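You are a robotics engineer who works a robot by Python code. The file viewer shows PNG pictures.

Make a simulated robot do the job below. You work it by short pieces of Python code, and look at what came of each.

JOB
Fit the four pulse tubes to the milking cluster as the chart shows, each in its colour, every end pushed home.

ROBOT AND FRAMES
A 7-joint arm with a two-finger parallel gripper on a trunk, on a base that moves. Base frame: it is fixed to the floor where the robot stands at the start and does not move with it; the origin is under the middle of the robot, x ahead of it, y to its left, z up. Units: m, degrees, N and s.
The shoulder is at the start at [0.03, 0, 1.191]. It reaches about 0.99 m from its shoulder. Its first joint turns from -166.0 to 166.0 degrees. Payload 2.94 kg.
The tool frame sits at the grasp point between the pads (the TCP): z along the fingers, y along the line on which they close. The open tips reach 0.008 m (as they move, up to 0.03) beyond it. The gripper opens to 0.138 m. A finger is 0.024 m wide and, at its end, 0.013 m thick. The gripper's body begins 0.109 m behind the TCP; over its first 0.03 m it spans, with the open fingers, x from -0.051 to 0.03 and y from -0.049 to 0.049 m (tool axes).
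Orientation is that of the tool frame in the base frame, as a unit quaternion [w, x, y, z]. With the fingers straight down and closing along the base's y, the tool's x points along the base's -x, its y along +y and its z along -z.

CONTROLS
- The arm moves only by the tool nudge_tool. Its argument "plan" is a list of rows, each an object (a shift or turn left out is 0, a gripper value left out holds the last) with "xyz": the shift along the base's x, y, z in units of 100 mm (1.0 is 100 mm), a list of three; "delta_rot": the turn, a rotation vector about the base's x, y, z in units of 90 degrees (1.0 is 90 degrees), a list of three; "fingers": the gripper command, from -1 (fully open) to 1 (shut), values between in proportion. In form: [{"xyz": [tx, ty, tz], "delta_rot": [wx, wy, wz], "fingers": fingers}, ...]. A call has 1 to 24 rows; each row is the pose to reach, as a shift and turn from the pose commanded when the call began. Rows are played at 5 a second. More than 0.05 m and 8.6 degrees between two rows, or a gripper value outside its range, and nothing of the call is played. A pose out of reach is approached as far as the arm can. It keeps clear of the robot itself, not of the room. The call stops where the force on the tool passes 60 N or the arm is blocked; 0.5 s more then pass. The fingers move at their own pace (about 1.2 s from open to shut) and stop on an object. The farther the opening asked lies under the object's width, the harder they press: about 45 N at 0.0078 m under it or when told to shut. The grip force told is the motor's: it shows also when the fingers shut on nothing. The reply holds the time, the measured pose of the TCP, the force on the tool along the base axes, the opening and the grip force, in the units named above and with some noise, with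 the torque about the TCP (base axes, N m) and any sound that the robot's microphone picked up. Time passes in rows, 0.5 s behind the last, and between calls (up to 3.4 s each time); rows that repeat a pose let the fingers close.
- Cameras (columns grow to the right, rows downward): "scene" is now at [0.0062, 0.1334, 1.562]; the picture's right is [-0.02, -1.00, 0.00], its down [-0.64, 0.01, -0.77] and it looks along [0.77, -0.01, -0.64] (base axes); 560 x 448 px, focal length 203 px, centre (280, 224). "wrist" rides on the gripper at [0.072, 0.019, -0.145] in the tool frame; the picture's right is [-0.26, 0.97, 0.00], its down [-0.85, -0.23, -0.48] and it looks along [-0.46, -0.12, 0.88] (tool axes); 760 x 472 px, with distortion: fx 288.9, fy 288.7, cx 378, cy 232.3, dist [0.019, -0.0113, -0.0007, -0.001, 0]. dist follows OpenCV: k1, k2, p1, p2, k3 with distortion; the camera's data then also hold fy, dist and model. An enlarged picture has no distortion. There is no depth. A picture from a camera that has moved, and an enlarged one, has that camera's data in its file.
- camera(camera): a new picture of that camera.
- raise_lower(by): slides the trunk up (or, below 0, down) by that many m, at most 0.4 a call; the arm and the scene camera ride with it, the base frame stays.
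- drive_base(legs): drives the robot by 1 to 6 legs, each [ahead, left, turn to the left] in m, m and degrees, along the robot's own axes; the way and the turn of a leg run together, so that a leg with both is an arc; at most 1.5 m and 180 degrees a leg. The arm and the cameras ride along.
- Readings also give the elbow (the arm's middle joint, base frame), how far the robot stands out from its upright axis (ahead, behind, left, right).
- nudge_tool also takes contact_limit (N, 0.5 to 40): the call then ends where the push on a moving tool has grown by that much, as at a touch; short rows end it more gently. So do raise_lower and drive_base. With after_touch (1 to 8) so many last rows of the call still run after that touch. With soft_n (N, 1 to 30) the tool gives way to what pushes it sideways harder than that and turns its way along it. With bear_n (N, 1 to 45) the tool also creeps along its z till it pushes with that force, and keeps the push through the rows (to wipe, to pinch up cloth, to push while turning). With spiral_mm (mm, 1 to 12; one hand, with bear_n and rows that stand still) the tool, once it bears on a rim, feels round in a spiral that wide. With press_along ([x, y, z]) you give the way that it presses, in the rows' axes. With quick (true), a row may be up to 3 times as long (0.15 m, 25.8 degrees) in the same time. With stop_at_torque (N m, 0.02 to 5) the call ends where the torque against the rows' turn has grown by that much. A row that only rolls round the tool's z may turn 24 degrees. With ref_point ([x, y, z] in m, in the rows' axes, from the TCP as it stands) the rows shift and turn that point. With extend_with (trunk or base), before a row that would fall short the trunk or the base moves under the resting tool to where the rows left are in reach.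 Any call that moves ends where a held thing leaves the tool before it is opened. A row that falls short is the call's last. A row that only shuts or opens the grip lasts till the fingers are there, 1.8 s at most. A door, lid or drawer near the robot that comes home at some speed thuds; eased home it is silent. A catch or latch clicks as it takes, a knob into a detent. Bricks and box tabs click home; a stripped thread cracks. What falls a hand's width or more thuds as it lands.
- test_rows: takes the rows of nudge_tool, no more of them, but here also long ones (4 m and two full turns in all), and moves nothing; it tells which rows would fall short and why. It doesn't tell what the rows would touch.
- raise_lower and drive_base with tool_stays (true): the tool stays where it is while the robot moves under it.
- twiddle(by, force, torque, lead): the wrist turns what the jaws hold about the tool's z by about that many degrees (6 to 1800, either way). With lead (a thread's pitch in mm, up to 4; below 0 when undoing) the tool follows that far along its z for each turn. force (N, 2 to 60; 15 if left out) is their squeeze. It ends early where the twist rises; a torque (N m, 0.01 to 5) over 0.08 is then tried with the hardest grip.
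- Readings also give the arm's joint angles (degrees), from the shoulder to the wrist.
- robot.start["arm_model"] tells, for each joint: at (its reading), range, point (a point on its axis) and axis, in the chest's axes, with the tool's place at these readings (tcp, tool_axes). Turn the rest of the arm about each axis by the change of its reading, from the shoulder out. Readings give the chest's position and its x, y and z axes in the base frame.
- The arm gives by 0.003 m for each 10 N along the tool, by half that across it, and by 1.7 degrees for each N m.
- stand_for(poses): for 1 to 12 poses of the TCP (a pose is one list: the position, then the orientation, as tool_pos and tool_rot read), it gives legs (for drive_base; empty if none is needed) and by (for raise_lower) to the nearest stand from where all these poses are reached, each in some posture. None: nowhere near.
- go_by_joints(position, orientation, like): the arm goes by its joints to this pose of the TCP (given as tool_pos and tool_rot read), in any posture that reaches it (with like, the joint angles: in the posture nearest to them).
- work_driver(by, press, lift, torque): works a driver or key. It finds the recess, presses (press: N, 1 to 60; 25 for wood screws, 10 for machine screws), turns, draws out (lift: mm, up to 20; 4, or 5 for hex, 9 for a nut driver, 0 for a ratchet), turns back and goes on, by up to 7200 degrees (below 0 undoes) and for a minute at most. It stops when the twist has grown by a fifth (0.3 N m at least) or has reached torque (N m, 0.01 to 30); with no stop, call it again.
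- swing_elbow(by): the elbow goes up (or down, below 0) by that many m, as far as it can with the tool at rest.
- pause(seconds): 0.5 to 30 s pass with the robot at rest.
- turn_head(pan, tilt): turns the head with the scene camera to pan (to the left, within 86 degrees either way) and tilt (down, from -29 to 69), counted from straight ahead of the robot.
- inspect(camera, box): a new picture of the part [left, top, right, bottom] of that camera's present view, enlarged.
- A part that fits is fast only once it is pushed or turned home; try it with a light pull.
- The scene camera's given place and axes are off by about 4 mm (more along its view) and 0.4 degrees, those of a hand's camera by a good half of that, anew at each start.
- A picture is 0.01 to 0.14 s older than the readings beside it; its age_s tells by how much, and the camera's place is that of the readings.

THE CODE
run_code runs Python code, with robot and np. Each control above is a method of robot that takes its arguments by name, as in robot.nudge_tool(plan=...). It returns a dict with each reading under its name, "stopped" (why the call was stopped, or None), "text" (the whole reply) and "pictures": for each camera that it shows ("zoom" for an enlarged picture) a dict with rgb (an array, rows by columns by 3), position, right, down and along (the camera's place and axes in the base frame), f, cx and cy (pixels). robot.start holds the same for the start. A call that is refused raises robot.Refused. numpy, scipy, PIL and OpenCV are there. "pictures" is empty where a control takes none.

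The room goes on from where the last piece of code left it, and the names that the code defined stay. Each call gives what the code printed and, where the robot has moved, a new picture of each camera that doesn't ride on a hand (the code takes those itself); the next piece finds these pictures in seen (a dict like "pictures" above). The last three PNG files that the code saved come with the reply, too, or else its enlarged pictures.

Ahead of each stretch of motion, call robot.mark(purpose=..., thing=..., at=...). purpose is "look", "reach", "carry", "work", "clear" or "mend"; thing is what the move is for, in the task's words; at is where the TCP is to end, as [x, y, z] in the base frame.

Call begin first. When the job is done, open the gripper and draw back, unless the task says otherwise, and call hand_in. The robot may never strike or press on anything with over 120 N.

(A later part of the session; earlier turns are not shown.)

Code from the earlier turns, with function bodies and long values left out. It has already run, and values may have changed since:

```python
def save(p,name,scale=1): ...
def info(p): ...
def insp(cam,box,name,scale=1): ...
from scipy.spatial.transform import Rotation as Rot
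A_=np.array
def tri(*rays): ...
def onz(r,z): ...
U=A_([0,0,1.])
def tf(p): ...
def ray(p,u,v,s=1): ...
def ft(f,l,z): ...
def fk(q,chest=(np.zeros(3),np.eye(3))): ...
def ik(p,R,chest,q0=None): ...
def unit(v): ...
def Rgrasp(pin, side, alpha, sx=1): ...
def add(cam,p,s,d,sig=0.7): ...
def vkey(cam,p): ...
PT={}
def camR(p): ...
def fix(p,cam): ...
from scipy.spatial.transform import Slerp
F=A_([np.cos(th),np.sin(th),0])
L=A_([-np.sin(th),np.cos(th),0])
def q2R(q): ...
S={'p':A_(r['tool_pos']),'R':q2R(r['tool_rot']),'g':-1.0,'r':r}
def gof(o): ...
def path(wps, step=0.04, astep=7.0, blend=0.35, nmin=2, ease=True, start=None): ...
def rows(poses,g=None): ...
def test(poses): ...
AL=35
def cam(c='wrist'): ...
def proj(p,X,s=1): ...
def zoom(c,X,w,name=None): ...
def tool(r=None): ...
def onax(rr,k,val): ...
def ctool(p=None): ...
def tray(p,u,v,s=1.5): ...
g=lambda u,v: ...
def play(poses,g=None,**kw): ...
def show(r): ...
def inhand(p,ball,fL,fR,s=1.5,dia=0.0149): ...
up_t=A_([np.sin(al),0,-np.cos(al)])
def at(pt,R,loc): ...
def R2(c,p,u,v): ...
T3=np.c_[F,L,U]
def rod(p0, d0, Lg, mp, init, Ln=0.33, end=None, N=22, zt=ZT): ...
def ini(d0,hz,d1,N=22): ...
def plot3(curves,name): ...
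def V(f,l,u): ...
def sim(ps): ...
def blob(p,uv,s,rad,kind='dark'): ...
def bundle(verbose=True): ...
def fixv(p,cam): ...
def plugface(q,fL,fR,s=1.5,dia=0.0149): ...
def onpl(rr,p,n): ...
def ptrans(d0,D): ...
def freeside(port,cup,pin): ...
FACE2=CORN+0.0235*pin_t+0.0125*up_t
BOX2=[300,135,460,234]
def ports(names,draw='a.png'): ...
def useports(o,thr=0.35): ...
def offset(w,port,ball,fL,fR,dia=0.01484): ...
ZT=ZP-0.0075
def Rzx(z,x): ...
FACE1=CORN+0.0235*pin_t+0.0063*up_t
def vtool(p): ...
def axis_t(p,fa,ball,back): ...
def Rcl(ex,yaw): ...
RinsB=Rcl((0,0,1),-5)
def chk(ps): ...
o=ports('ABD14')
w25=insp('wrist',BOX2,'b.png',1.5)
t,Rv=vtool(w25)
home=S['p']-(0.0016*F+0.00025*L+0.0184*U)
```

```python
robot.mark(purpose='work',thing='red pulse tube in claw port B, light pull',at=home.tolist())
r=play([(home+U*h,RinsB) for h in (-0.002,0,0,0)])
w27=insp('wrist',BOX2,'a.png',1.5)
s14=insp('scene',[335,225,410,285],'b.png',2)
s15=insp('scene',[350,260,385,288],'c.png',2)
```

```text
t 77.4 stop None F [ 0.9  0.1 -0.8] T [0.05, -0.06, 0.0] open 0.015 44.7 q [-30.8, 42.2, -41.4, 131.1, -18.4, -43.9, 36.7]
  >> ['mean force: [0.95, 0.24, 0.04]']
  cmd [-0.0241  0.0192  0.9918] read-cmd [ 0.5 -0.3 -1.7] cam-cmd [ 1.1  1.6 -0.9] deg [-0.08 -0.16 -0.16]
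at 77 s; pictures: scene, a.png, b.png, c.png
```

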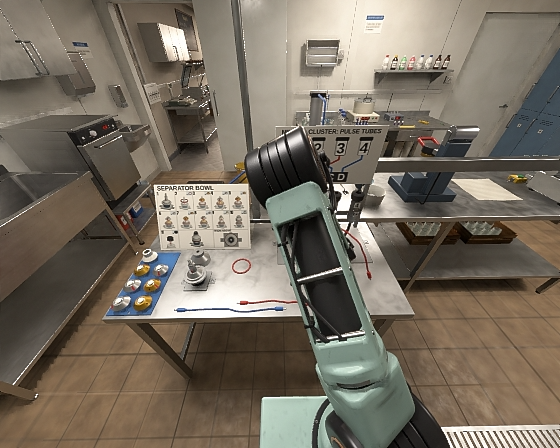

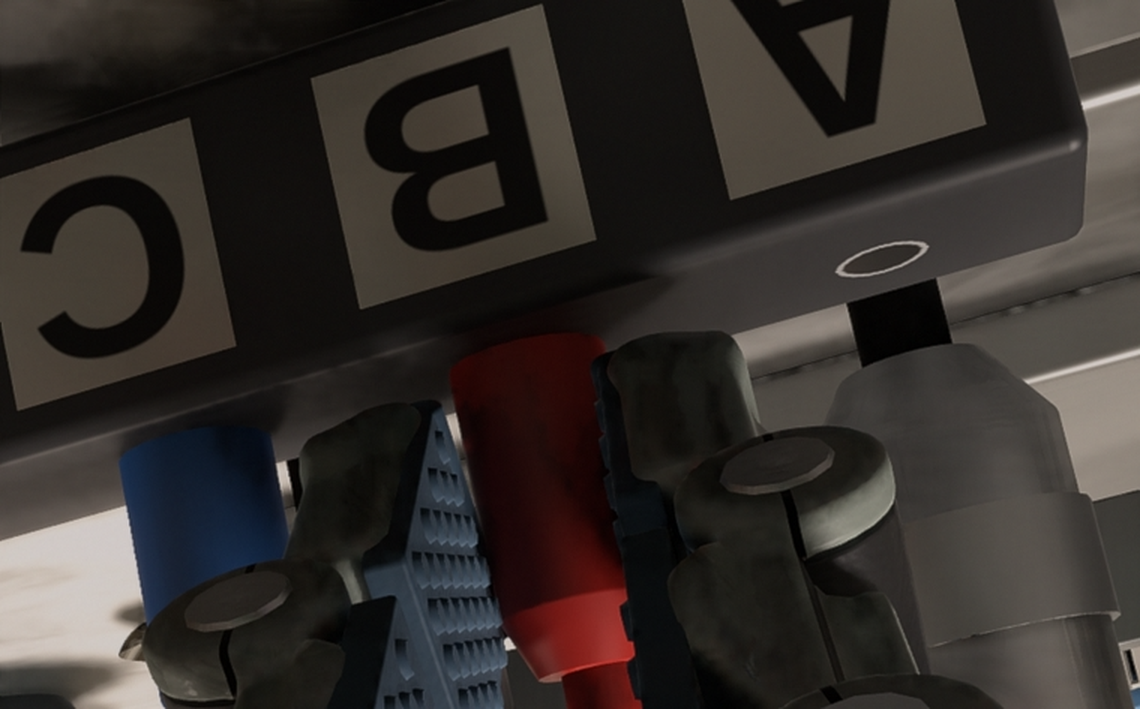

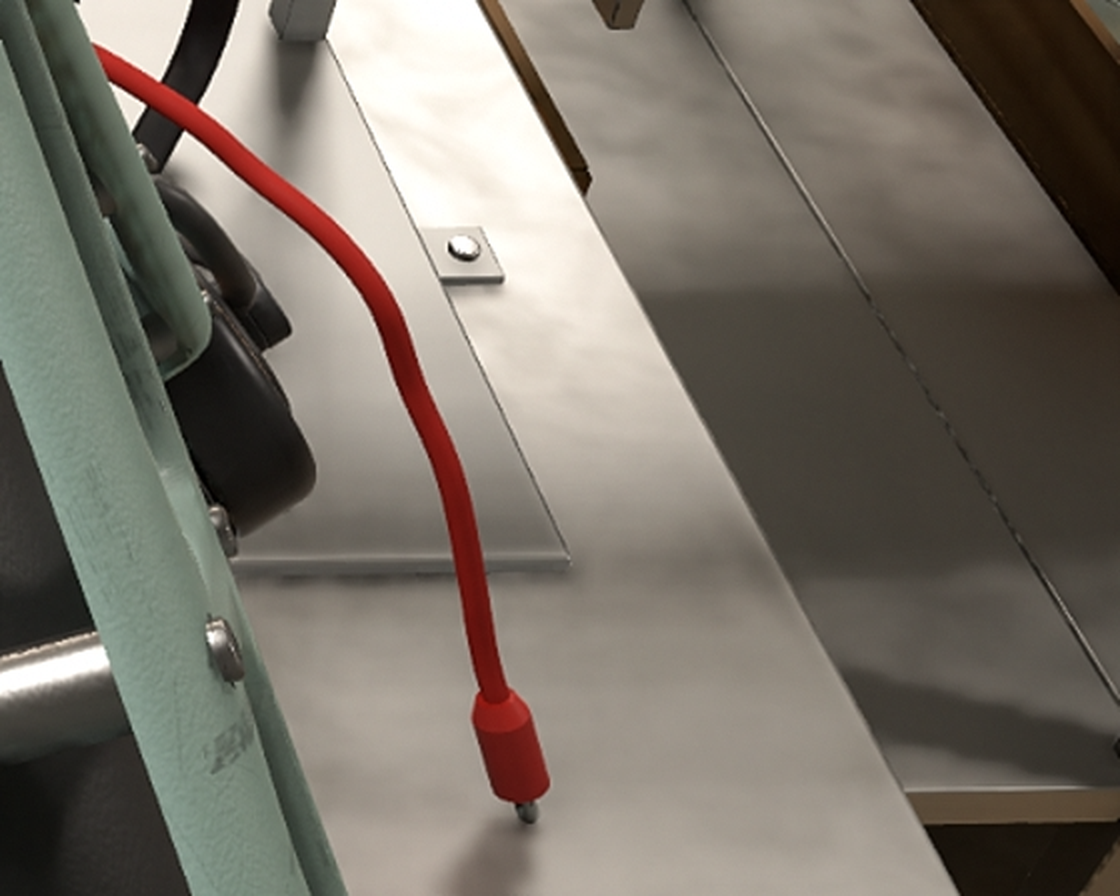

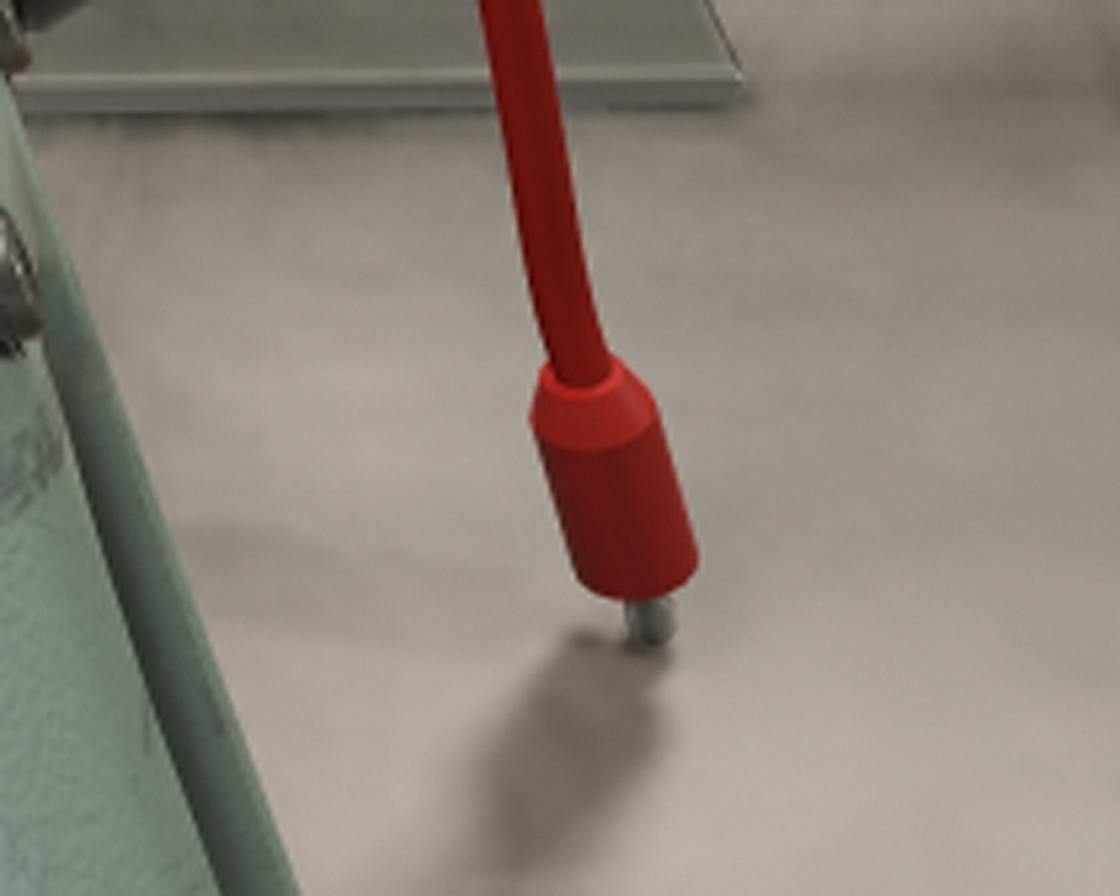

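```python
r=play([(home+U*0.0013,RinsB)]*2)
w27=insp('wrist',BOX2,'a.png',1.5)
def freepose(s,ball_uv,back_uv,z=None):
    ball=onz(R2('s',s,*ball_uv),ZT+0.0033 if z is None else z);o,d=R2('s',s,*back_uv);b=(ball-o)@d;disc=0.039**2-(np.sum((ball-o)**2)-b*b)
    back=o+d*(b-np.sqrt(max(disc,0)));return ball,unit(ball-back)
ball,pin2=freepose(s15,(650,619),(580,376));print(tf(ball),T3.T@pin2)
sd,LOBEB=freeside('B','3',pin2);R2g=Rgrasp(pin2,-U,AL);print('twist-free',T3.T@sd,'side',T3.T@(-R2g@up_t))
face2=ball-0.009*pin2
gp=at(face2,R2g,FACE2)[0];pre=gp-R2g[:,2]*0.045;print(tf(pre),T3.T@R2g)
```

```text
t 77.9 stop None F [-0.1  0.4 -3.5] T [-0.02, 0.04, 0.0] open 0.015 44.7 q [-30.8, 41.9, -41.4, 131.0, -18.8, -43.3, 36.8]
  cmd [-0.0241  0.0192  0.9931] read-cmd [ 0.7 -0.3 -2.8] cam-cmd [ 1.9  0.9 -2.3] deg [-0.2   0.27 -0.17]
[-0.1325 -0.1653  0.8626] [-0.303  -0.3634 -0.881 ]
twist-free [-0.5027  0.8448 -0.1832] side [ 0.5641  0.6767 -0.4732]
[-0.1441 -0.1792  0.9469] [[-0.5718 -0.7681  0.2883]
 [-0.6858  0.6404  0.3458]
 [-0.4503  0.     -0.8929]]
at 78 s; pictures: scene, a.png
```

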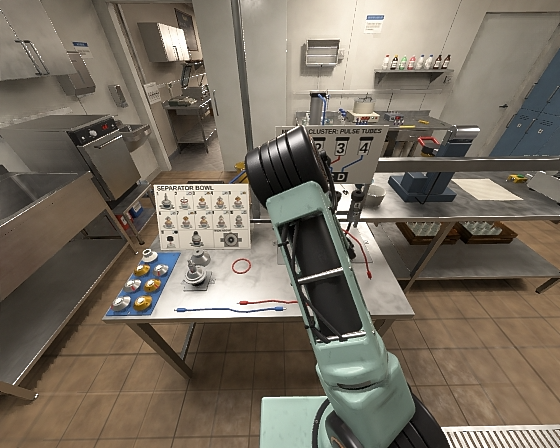

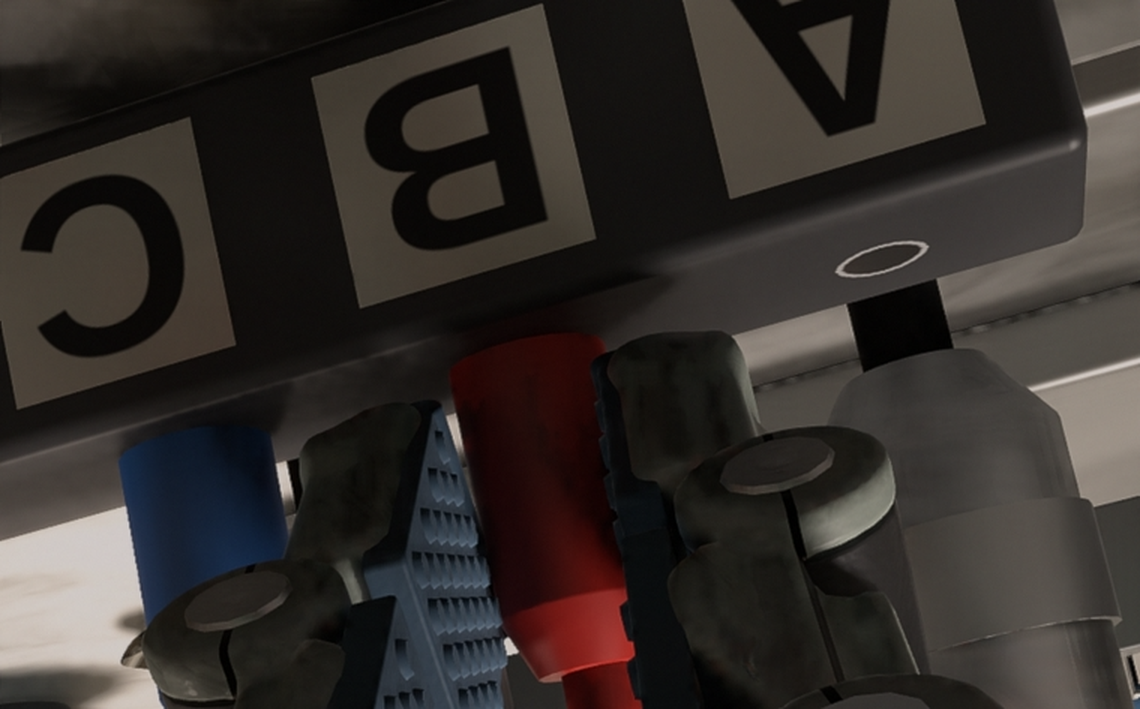

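```python
Rn=S['R']
wps=[(S['p']-Rn[:,2]*0.04-U*0.008,Rn),(ft(-0.125,-0.02,1.0),Rzx(V(0.45,-0.12,-0.88),V(-0.9,0,-0.45))),(ft(-0.18,-0.13,0.975),Rzx(V(0.36,0.15,-0.92),V(-0.8,-0.45,-0.4))),(pre,R2g)]
ps=path(wps,step=0.028,astep=6.5);print(len(ps))
ro=np.radians(55);Rcup=Rgrasp(F,V(0,np.sin(ro),-np.cos(ro)),AL)
sl=Slerp([0,1],Rot.from_matrix([R2g,Rcup]))
wps2=[at(ft(-0.10,-0.17,0.97),sl(0.3).as_matrix(),FACE2),at(ft(0.04,-0.10,1.015),sl(0.85).as_matrix(),FACE2),at(PT['3']-0.021*F,Rcup,FACE2)]
ps2=path(wps2,start=(gp,R2g))
sim(ps[::2]+ps2[::2]+ps2[-1:]);test(ps+ps2)
print(T3.T@(S['r']['tool_pos']-Rn[:,2]*0.272-A_(S['r']['elbow']))/0.35)
```

```text
16
[-32.  40. -42. 133. -19. -44.  36.] 0.0
[-33.  33. -44. 137. -24. -37.  35.] 0.0
[-24.  24. -36. 135. -42. -17.  42.] 0.0
[-31.  26. -50. 131. -93. -20.  86.] 0.0
[-19.  29. -50. 129. -98. -32.  71.] 0.0
[  -6.   34.  -49.  124. -105.  -45.   58.] 0.0
[   4.   41.  -46.  113. -109.  -56.   48.] 0.0
[  12.   48.  -42.  102. -113.  -65.   43.] 0.0
[  13.   53.  -39.  100. -109.  -63.   38.] 0.0
[  14.   48.  -38.  102. -108.  -63.   26.] 0.0
[  15.   44.  -37.  103. -108.  -63.   13.] 0.0
[  17.   42.  -35.  103. -105.  -65.   -1.] 0.0
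[  19.   42.  -32.  102. -102.  -66.  -14.] 0.0
[ 20.  44. -29.  99. -99. -68. -26.] 0.0
[ 22.  47. -26.  95. -97. -70. -38.] 0.0
[ 23.  50. -23.  89. -96. -73. -48.] 0.0
[ 22.  55. -20.  82. -95. -75. -57.] 0.0
[ 22.  58. -18.  77. -94. -76. -61.] 0.0
[ 22.  58. -18.  77. -94. -76. -61.] 0.0
every row is in reach
[ 0.3392 -0.4343 -0.8431]
at 78 s; pictures: scene
```

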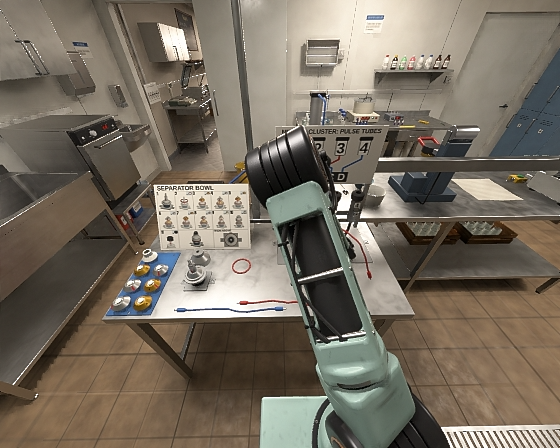

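```python
wps=[(S['p']-Rn[:,2]*0.04-U*0.008,Rn),(ft(-0.125,-0.025,1.0),Rzx(V(0.53,0.08,-0.84),V(-0.85,-0.1,-0.5))),(ft(-0.18,-0.13,0.975),Rzx(V(0.38,0.24,-0.89),V(-0.8,-0.5,-0.4))),(pre,R2g)]
ps=path(wps,step=0.026,astep=6);print(len(ps));chk(ps)
tx=robot.test_rows(plan=rows(ps))['text'];print(tx)
if 'every row' in tx:
    robot.mark(purpose='reach',thing='free end of the red pulse tube in B',at=pre.tolist())
    pp=[(S['p'],S['R'])]+ps
    r=play(pp,[gof(0.021)]*5+[gof(0.042)]*(len(pp)-5))
    save(cam(),'a.png',1.5)
    w28=zoom('wrist',face2-pin2*0.012,160,'b.png')
    s16=insp('scene',[350,260,385,288],'c.png',2)
```

```text
16
max step 0.024595384640801368 5.675857994031128
every row is in reach
t 82.0 stop None F [-0.6  0.6 -0.7] T [-0.02, 0.0, 0.03] open 0.0418 0.0 q [15.1, 48.9, -38.5, 98.7, -115.5, -64.4, 42.9]
  cmd [-0.1441 -0.1792  0.9469] read-cmd [ 0.1 -0.  -2. ] cam-cmd [ 1.6  0.1 -1.4] deg [-0.13  0.1  -0.05]
at 82 s; pictures: scene, a.png, b.png, c.png
```

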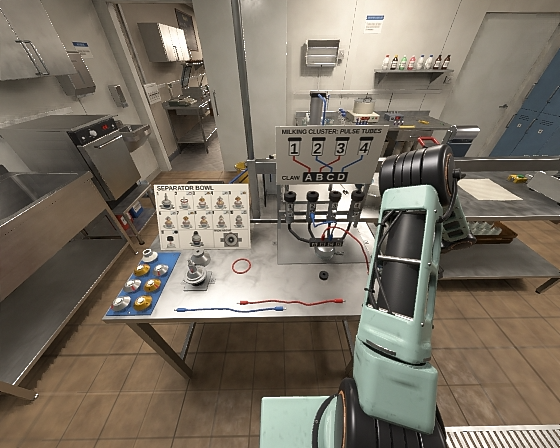

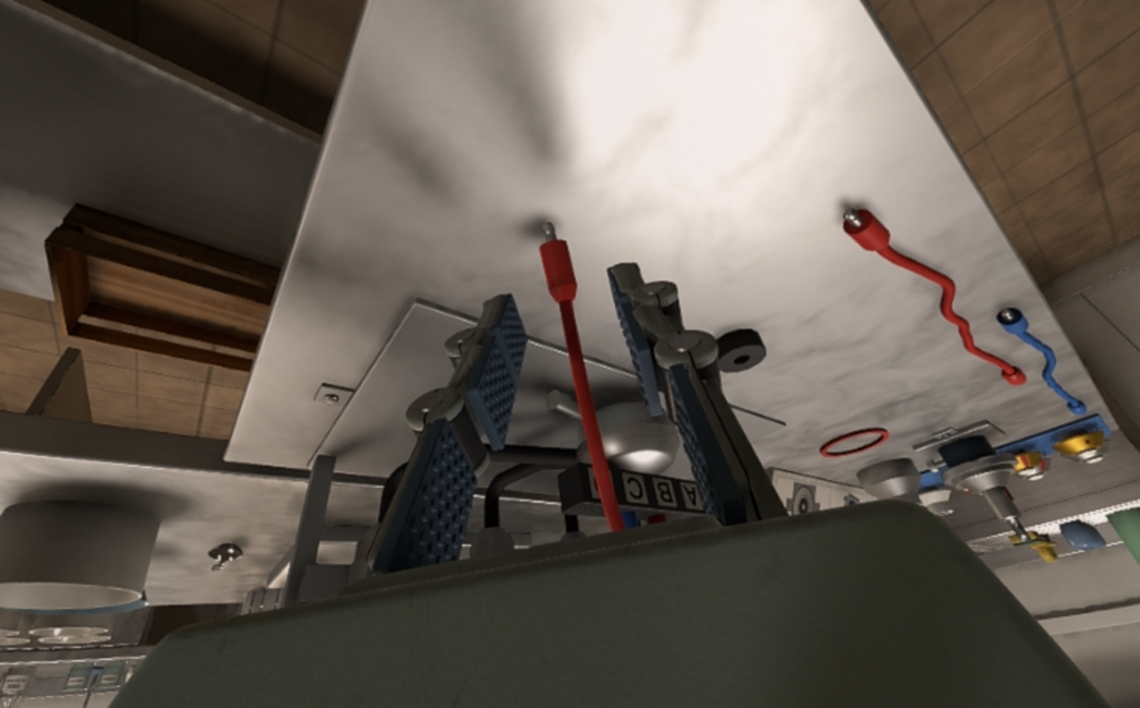

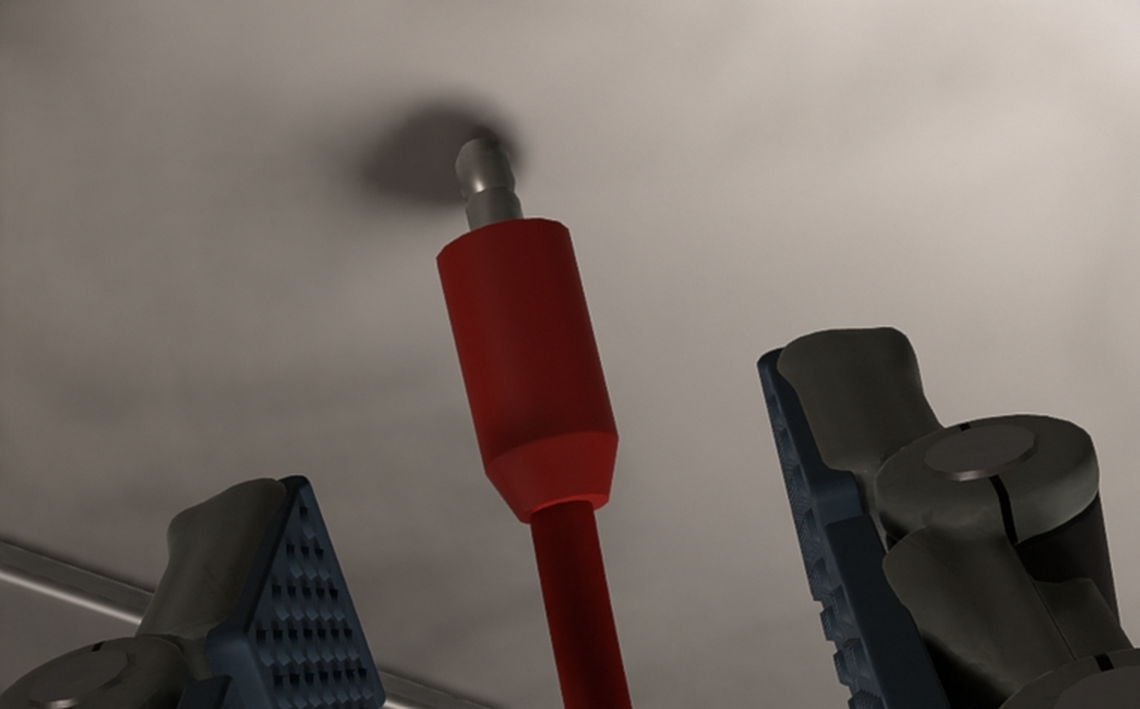

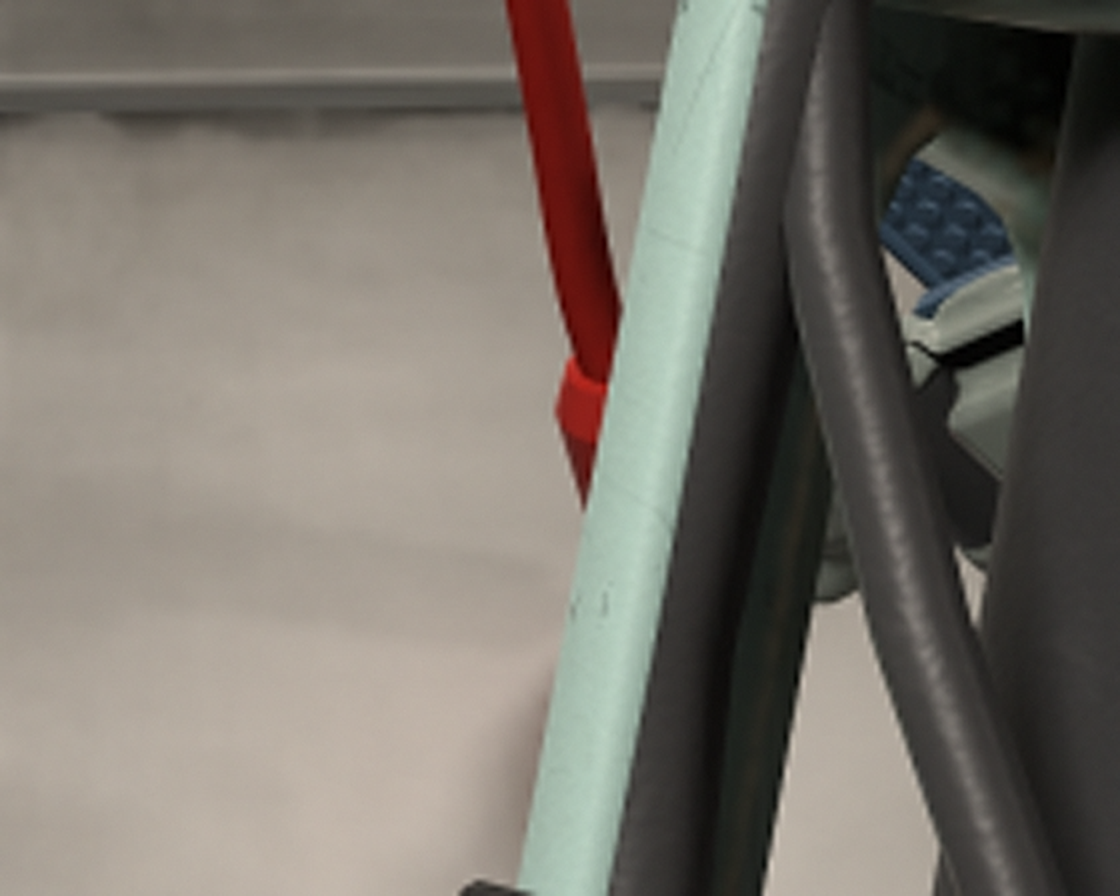

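```python
ball,e1=tri(R2('s',s16,677,613),R2('w',w28,485,168));back,e2=tri(R2('s',s16,606,370),R2('w',w28,565,508))
print(tf(ball),e1,tf(back),e2,np.linalg.norm(ball-back),T3.T@unit(ball-back))
fz=plugface(fix(w28,'w'),(436,260),(569,228),dia=0.01484);cz=plugface(fix(w28,'w'),(485,471),(619,439),dia=0.01484);print(tf(fz),tf(cz),tf(ball-0.009*unit(ball-back)),T3.T@unit(fz-cz))
w29=zoom('wrist',face2-pin2*0.012,160,'b.png')
```

```text
[-0.1305 -0.1694  0.8616] [0.48, 0.48] [-0.1189 -0.155   0.8962] [0.42, 0.42] 0.03927965675021608 [-0.2956 -0.3679 -0.8817]
[-0.128  -0.1667  0.8706] [-0.12   -0.157   0.8908] [-0.1279 -0.1661  0.8695] [-0.3372 -0.407  -0.8489]
at 82 s; pictures: b.png
```

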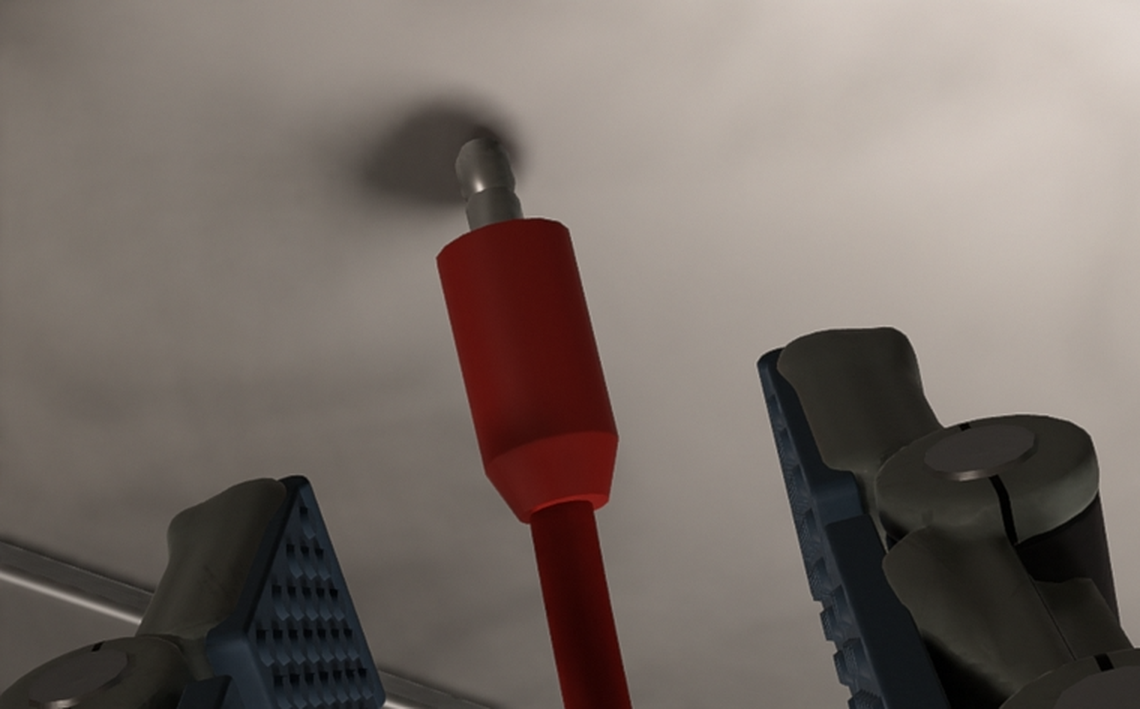

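```python
pin2=unit(ball-back);face2=(ball-0.009*pin2+fz)/2
R2g=Rgrasp(pin2,-U,AL);gp=at(face2,R2g,FACE2)[0]-(ctool(w28)[0]-S['p'])
robot.mark(purpose='reach',thing='free end of the red pulse tube in B',at=gp.tolist())
ps=path([(gp,R2g)],step=0.015)
r=play(ps+[ps[-1]]*2,[gof(0.036)]*(len(ps)-1)+[gof(0.028),gof(0.02),1.0])
w30=insp('wrist',BOX2,'a.png',1.5)
s17=zoom('scene',ft(0,-0.02,1.0),80,'b.png')
```

```text
t 84.5 stop None F [-0.3  0.4 -0.5] T [0.02, -0.01, 0.02] open 0.0148 45.3 q [15.4, 53.1, -35.6, 97.5, -112.1, -61.7, 40.8]
  >> ['mean force: [0.13, 0.1, -0.08]']
  cmd [-0.1309 -0.1682  0.9076] read-cmd [ 0.1  0.1 -0.5] cam-cmd [ 1.5  1.6 -0.1] deg [ 0.07 -0.19 -0.22]
at 85 s; pictures: scene, a.png, b.png
```

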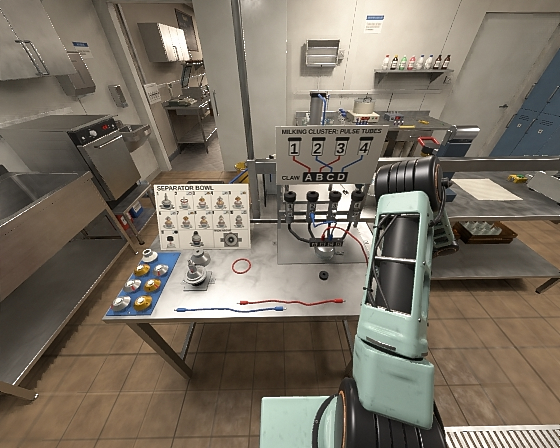

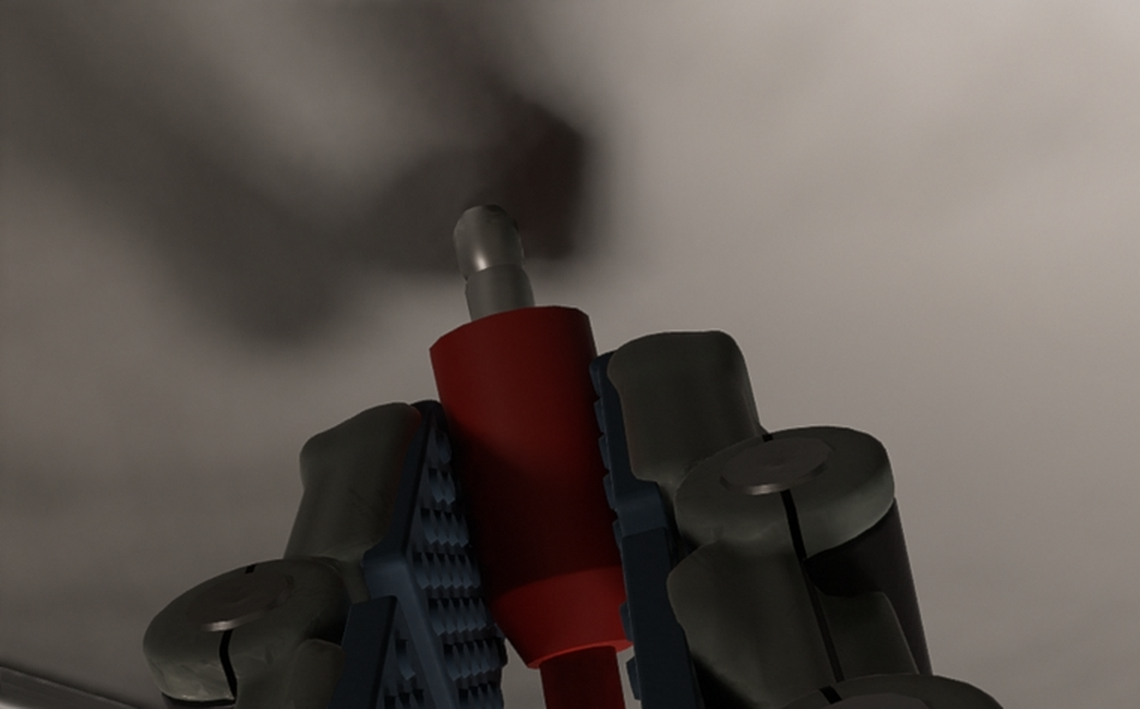

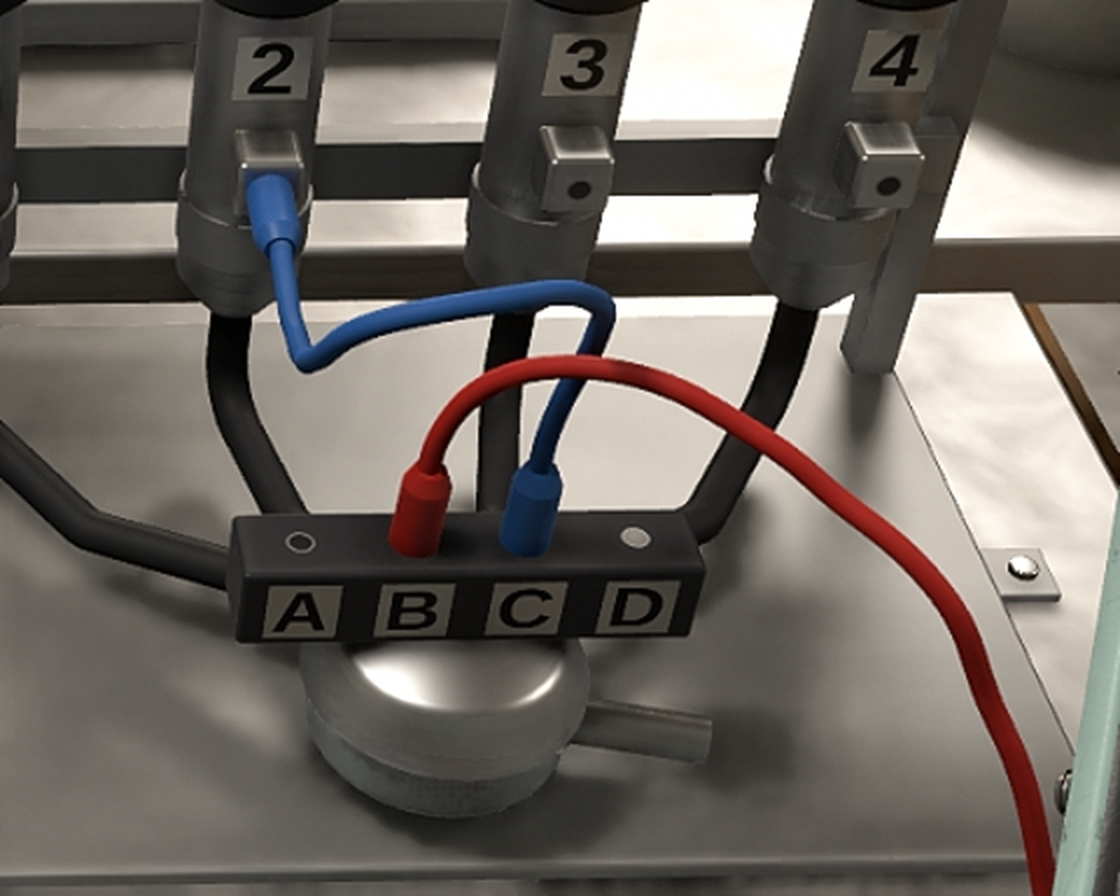

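```python
fa=inhand(w30,(488,238),(429,351),(588,315),dia=0.01484);axis_t(w30,fa,(488,238),(580,655))
sl=Slerp([0,1],Rot.from_matrix([R2g,Rcup]))
wps2=[at(ft(-0.10,-0.175,0.97),sl(0.3).as_matrix(),fa),at(ft(0.045,-0.10,1.015),sl(0.85).as_matrix(),fa),at(PT['3']-0.021*F,Rcup,fa)]
ps=path(wps2,step=0.025,astep=6.5)
tx=robot.test_rows(plan=rows(ps))['text'];print(len(ps),tx)
if 'every row' in tx:
    robot.mark(purpose='carry',thing='red pulse tube from B to cup 3',at=wps2[-1][0].tolist())
    r=play(ps)
    save(cam(),'a.png',1.5)
    w31=insp('wrist',BOX2,'b.png',1.5)
    s18=zoom('scene',ft(0,-0.02,1.02),80,'c.png')
```

```text
face [15.131  -0.5702 33.9079] ball on y=0 [23.9047  0.     34.5229]
len 39.5 yaw 0.21
20 every row is in reach
t 89.0 stop None F [0.2 0.1 0.2] T [-0.01, 0.01, 0.04] open 0.0148 45.0 q [25.5, 57.5, -12.3, 76.1, -98.3, -72.8, -61.1]
  cmd [ 0.0593 -0.066   1.0193] read-cmd [ 0.6 -0.8 -0.7] cam-cmd [ 0.2 -1.2 -1.2] deg [ 0.21 -0.04  0.17]
at 89 s; pictures: scene, a.png, b.png, c.png
```

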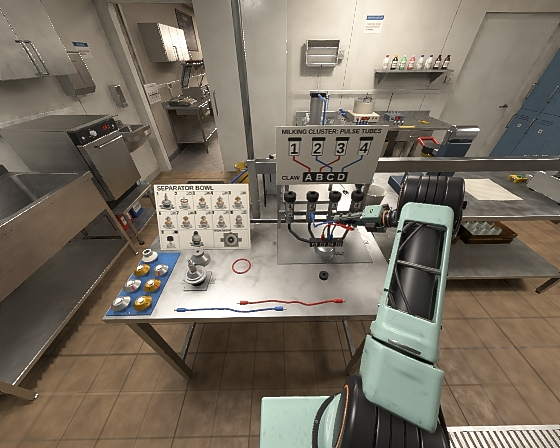

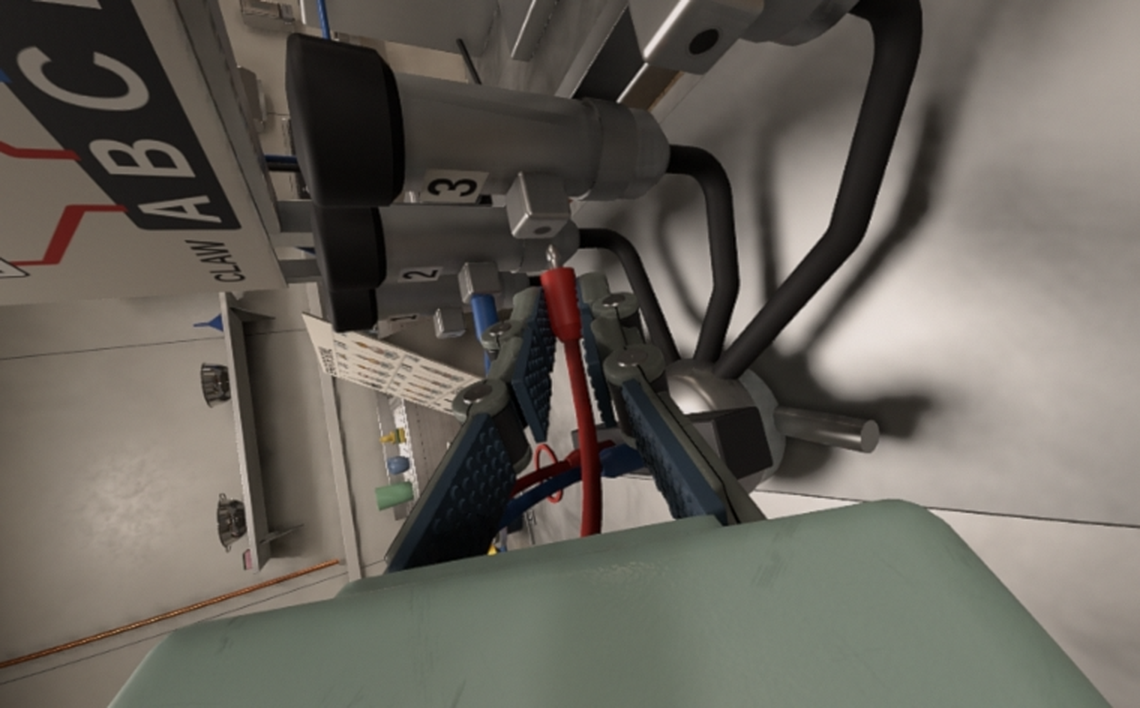

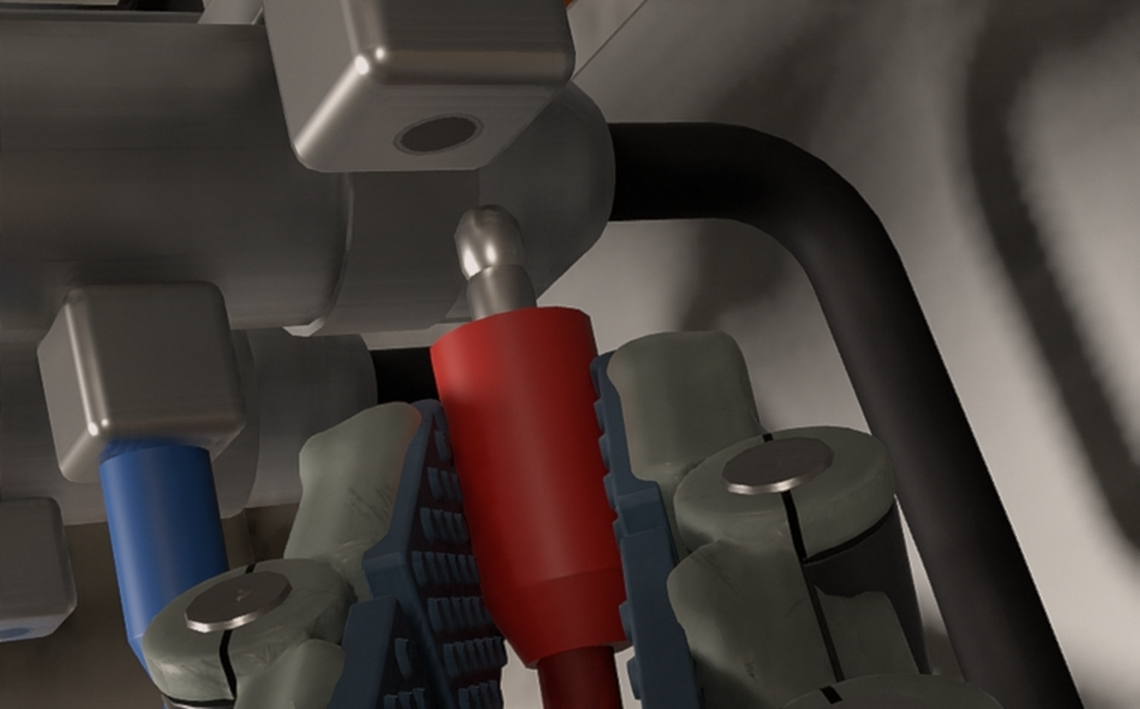

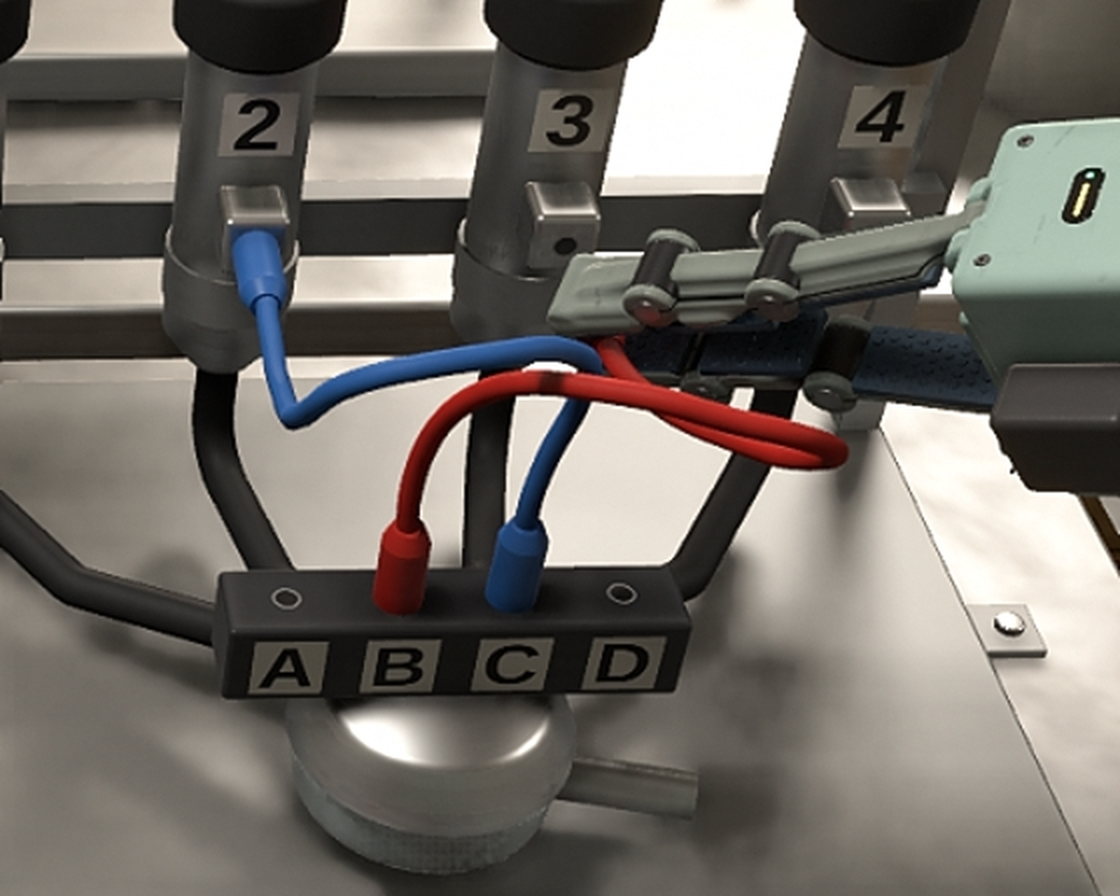

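```python
o=ports('34')
w31=insp('wrist',BOX2,'b.png',1.5)
useports(o)
e=offset(w31,'3',(490,238),(430,351),(589,315))
t,Rv=vtool(w31);print('by plan',T3.T@(t+Rv@FACE2-PT['3'])*1000)
```

```text
3 [-6.6  9.3] 0.59
4 [-12.3  24.1] 0.97
s [ 3.6 -0.1  3.7] [ 0.08 -0.26  0.  ]
w [ 0.1  0.2 -2.2] [-0.14  0.05  0.09]
rms 0.26 max 1.08 cost 41.8 192
face-port [-20.23  -1.95  -1.7 ] ball-port [-11.07  -2.02  -1.82] along view -0.89
by plan [-21.1198  -2.0845  -1.9855]
at 89 s; pictures: a.png, b.png
```

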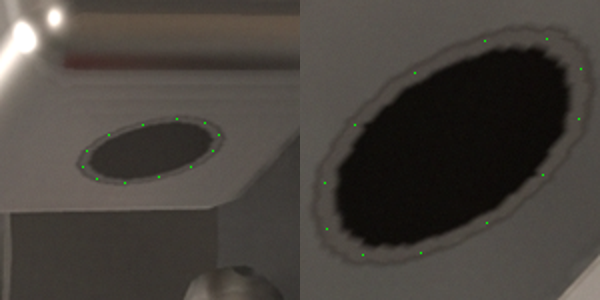

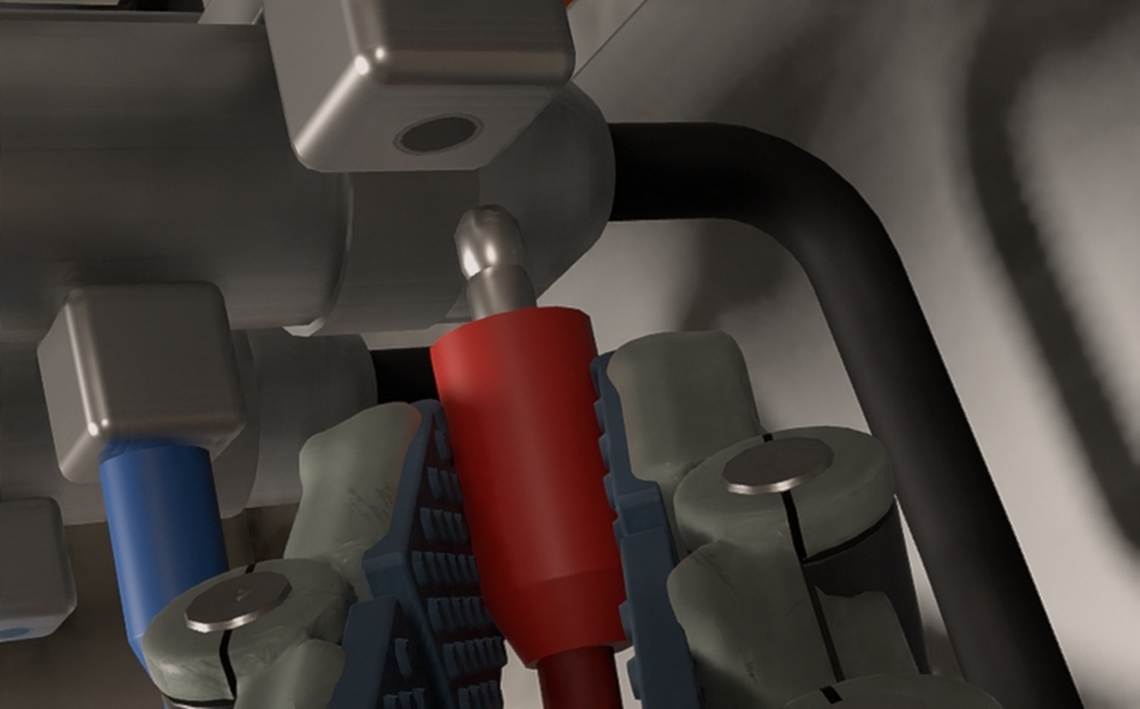

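```python
home=S['p']-e
robot.mark(purpose='work',thing='red pulse tube into cup 3',at=home.tolist())
r=play([(home-F*h,Rcup) for h in (0.017,0.014,0.0115,0.009)])
w32=insp('wrist',BOX2,'a.png',1.5)
```

```text
t 90.3 stop None F [-0.8 -2.   0.4] T [0.0, -0.01, 0.02] open 0.0148 44.9 q [25.0, 58.4, -12.2, 74.0, -98.2, -72.4, -59.5]
  cmd [ 0.0705 -0.0639  1.0211] read-cmd [ 1.1 -0.6 -0.6] cam-cmd [-0.7 -1.1 -1.3] deg [ 0.15 -0.2   0.07]
at 91 s; pictures: scene, a.png
```

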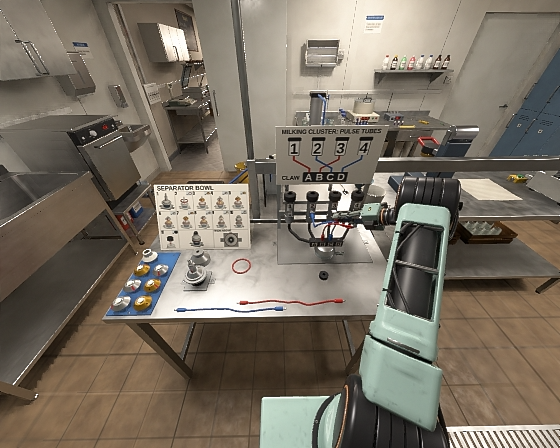

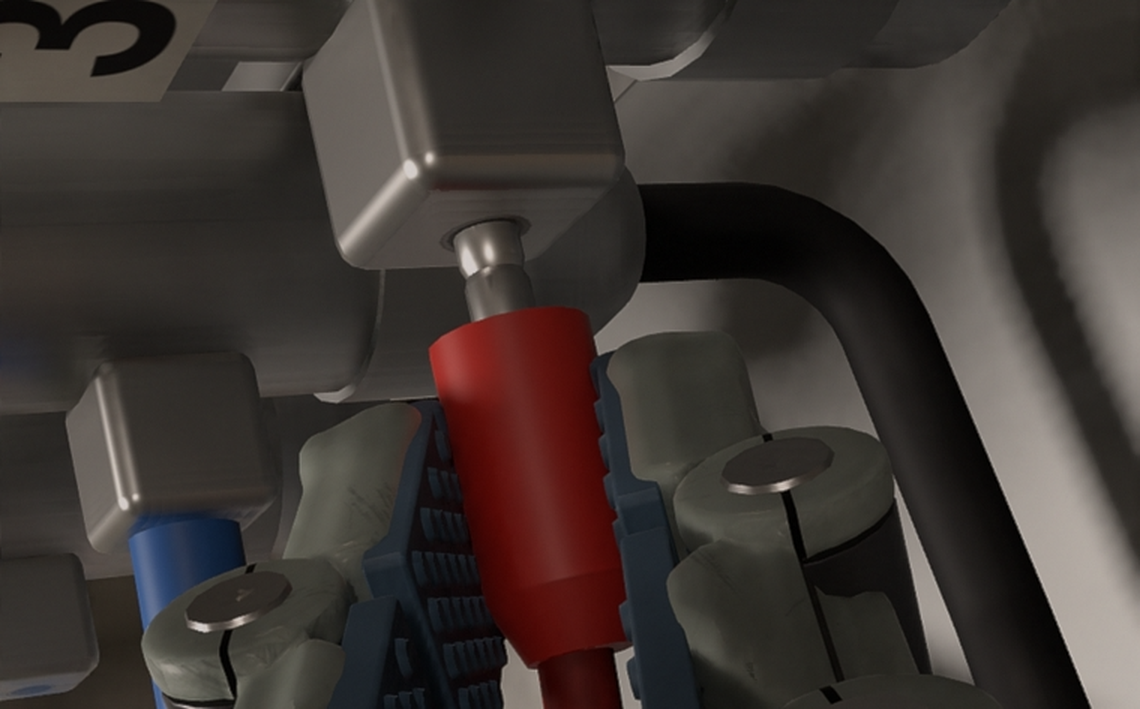

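```python
r=play([(home+F*h,Rcup) for h in (-0.0065,-0.004,-0.0015,0.001,0.003,0.005,0.0065,0.008)],contact_limit=22)
w32=insp('wrist',BOX2,'a.png',1.5)
```

```text
t 92.3 stop None F [-15.3  -1.5   1.1] T [0.0, 0.16, 0.2] open 0.0148 44.7 q [24.8, 60.4, -12.3, 69.6, -99.1, -73.0, -56.6]
  >> ['heard: snap']
  cmd [ 0.0875 -0.0639  1.0211] read-cmd [-5.5 -1.  -2. ] cam-cmd [-7.2 -1.3 -1.3] deg [0.14 0.38 0.77]
at 92 s; pictures: scene, a.png
```

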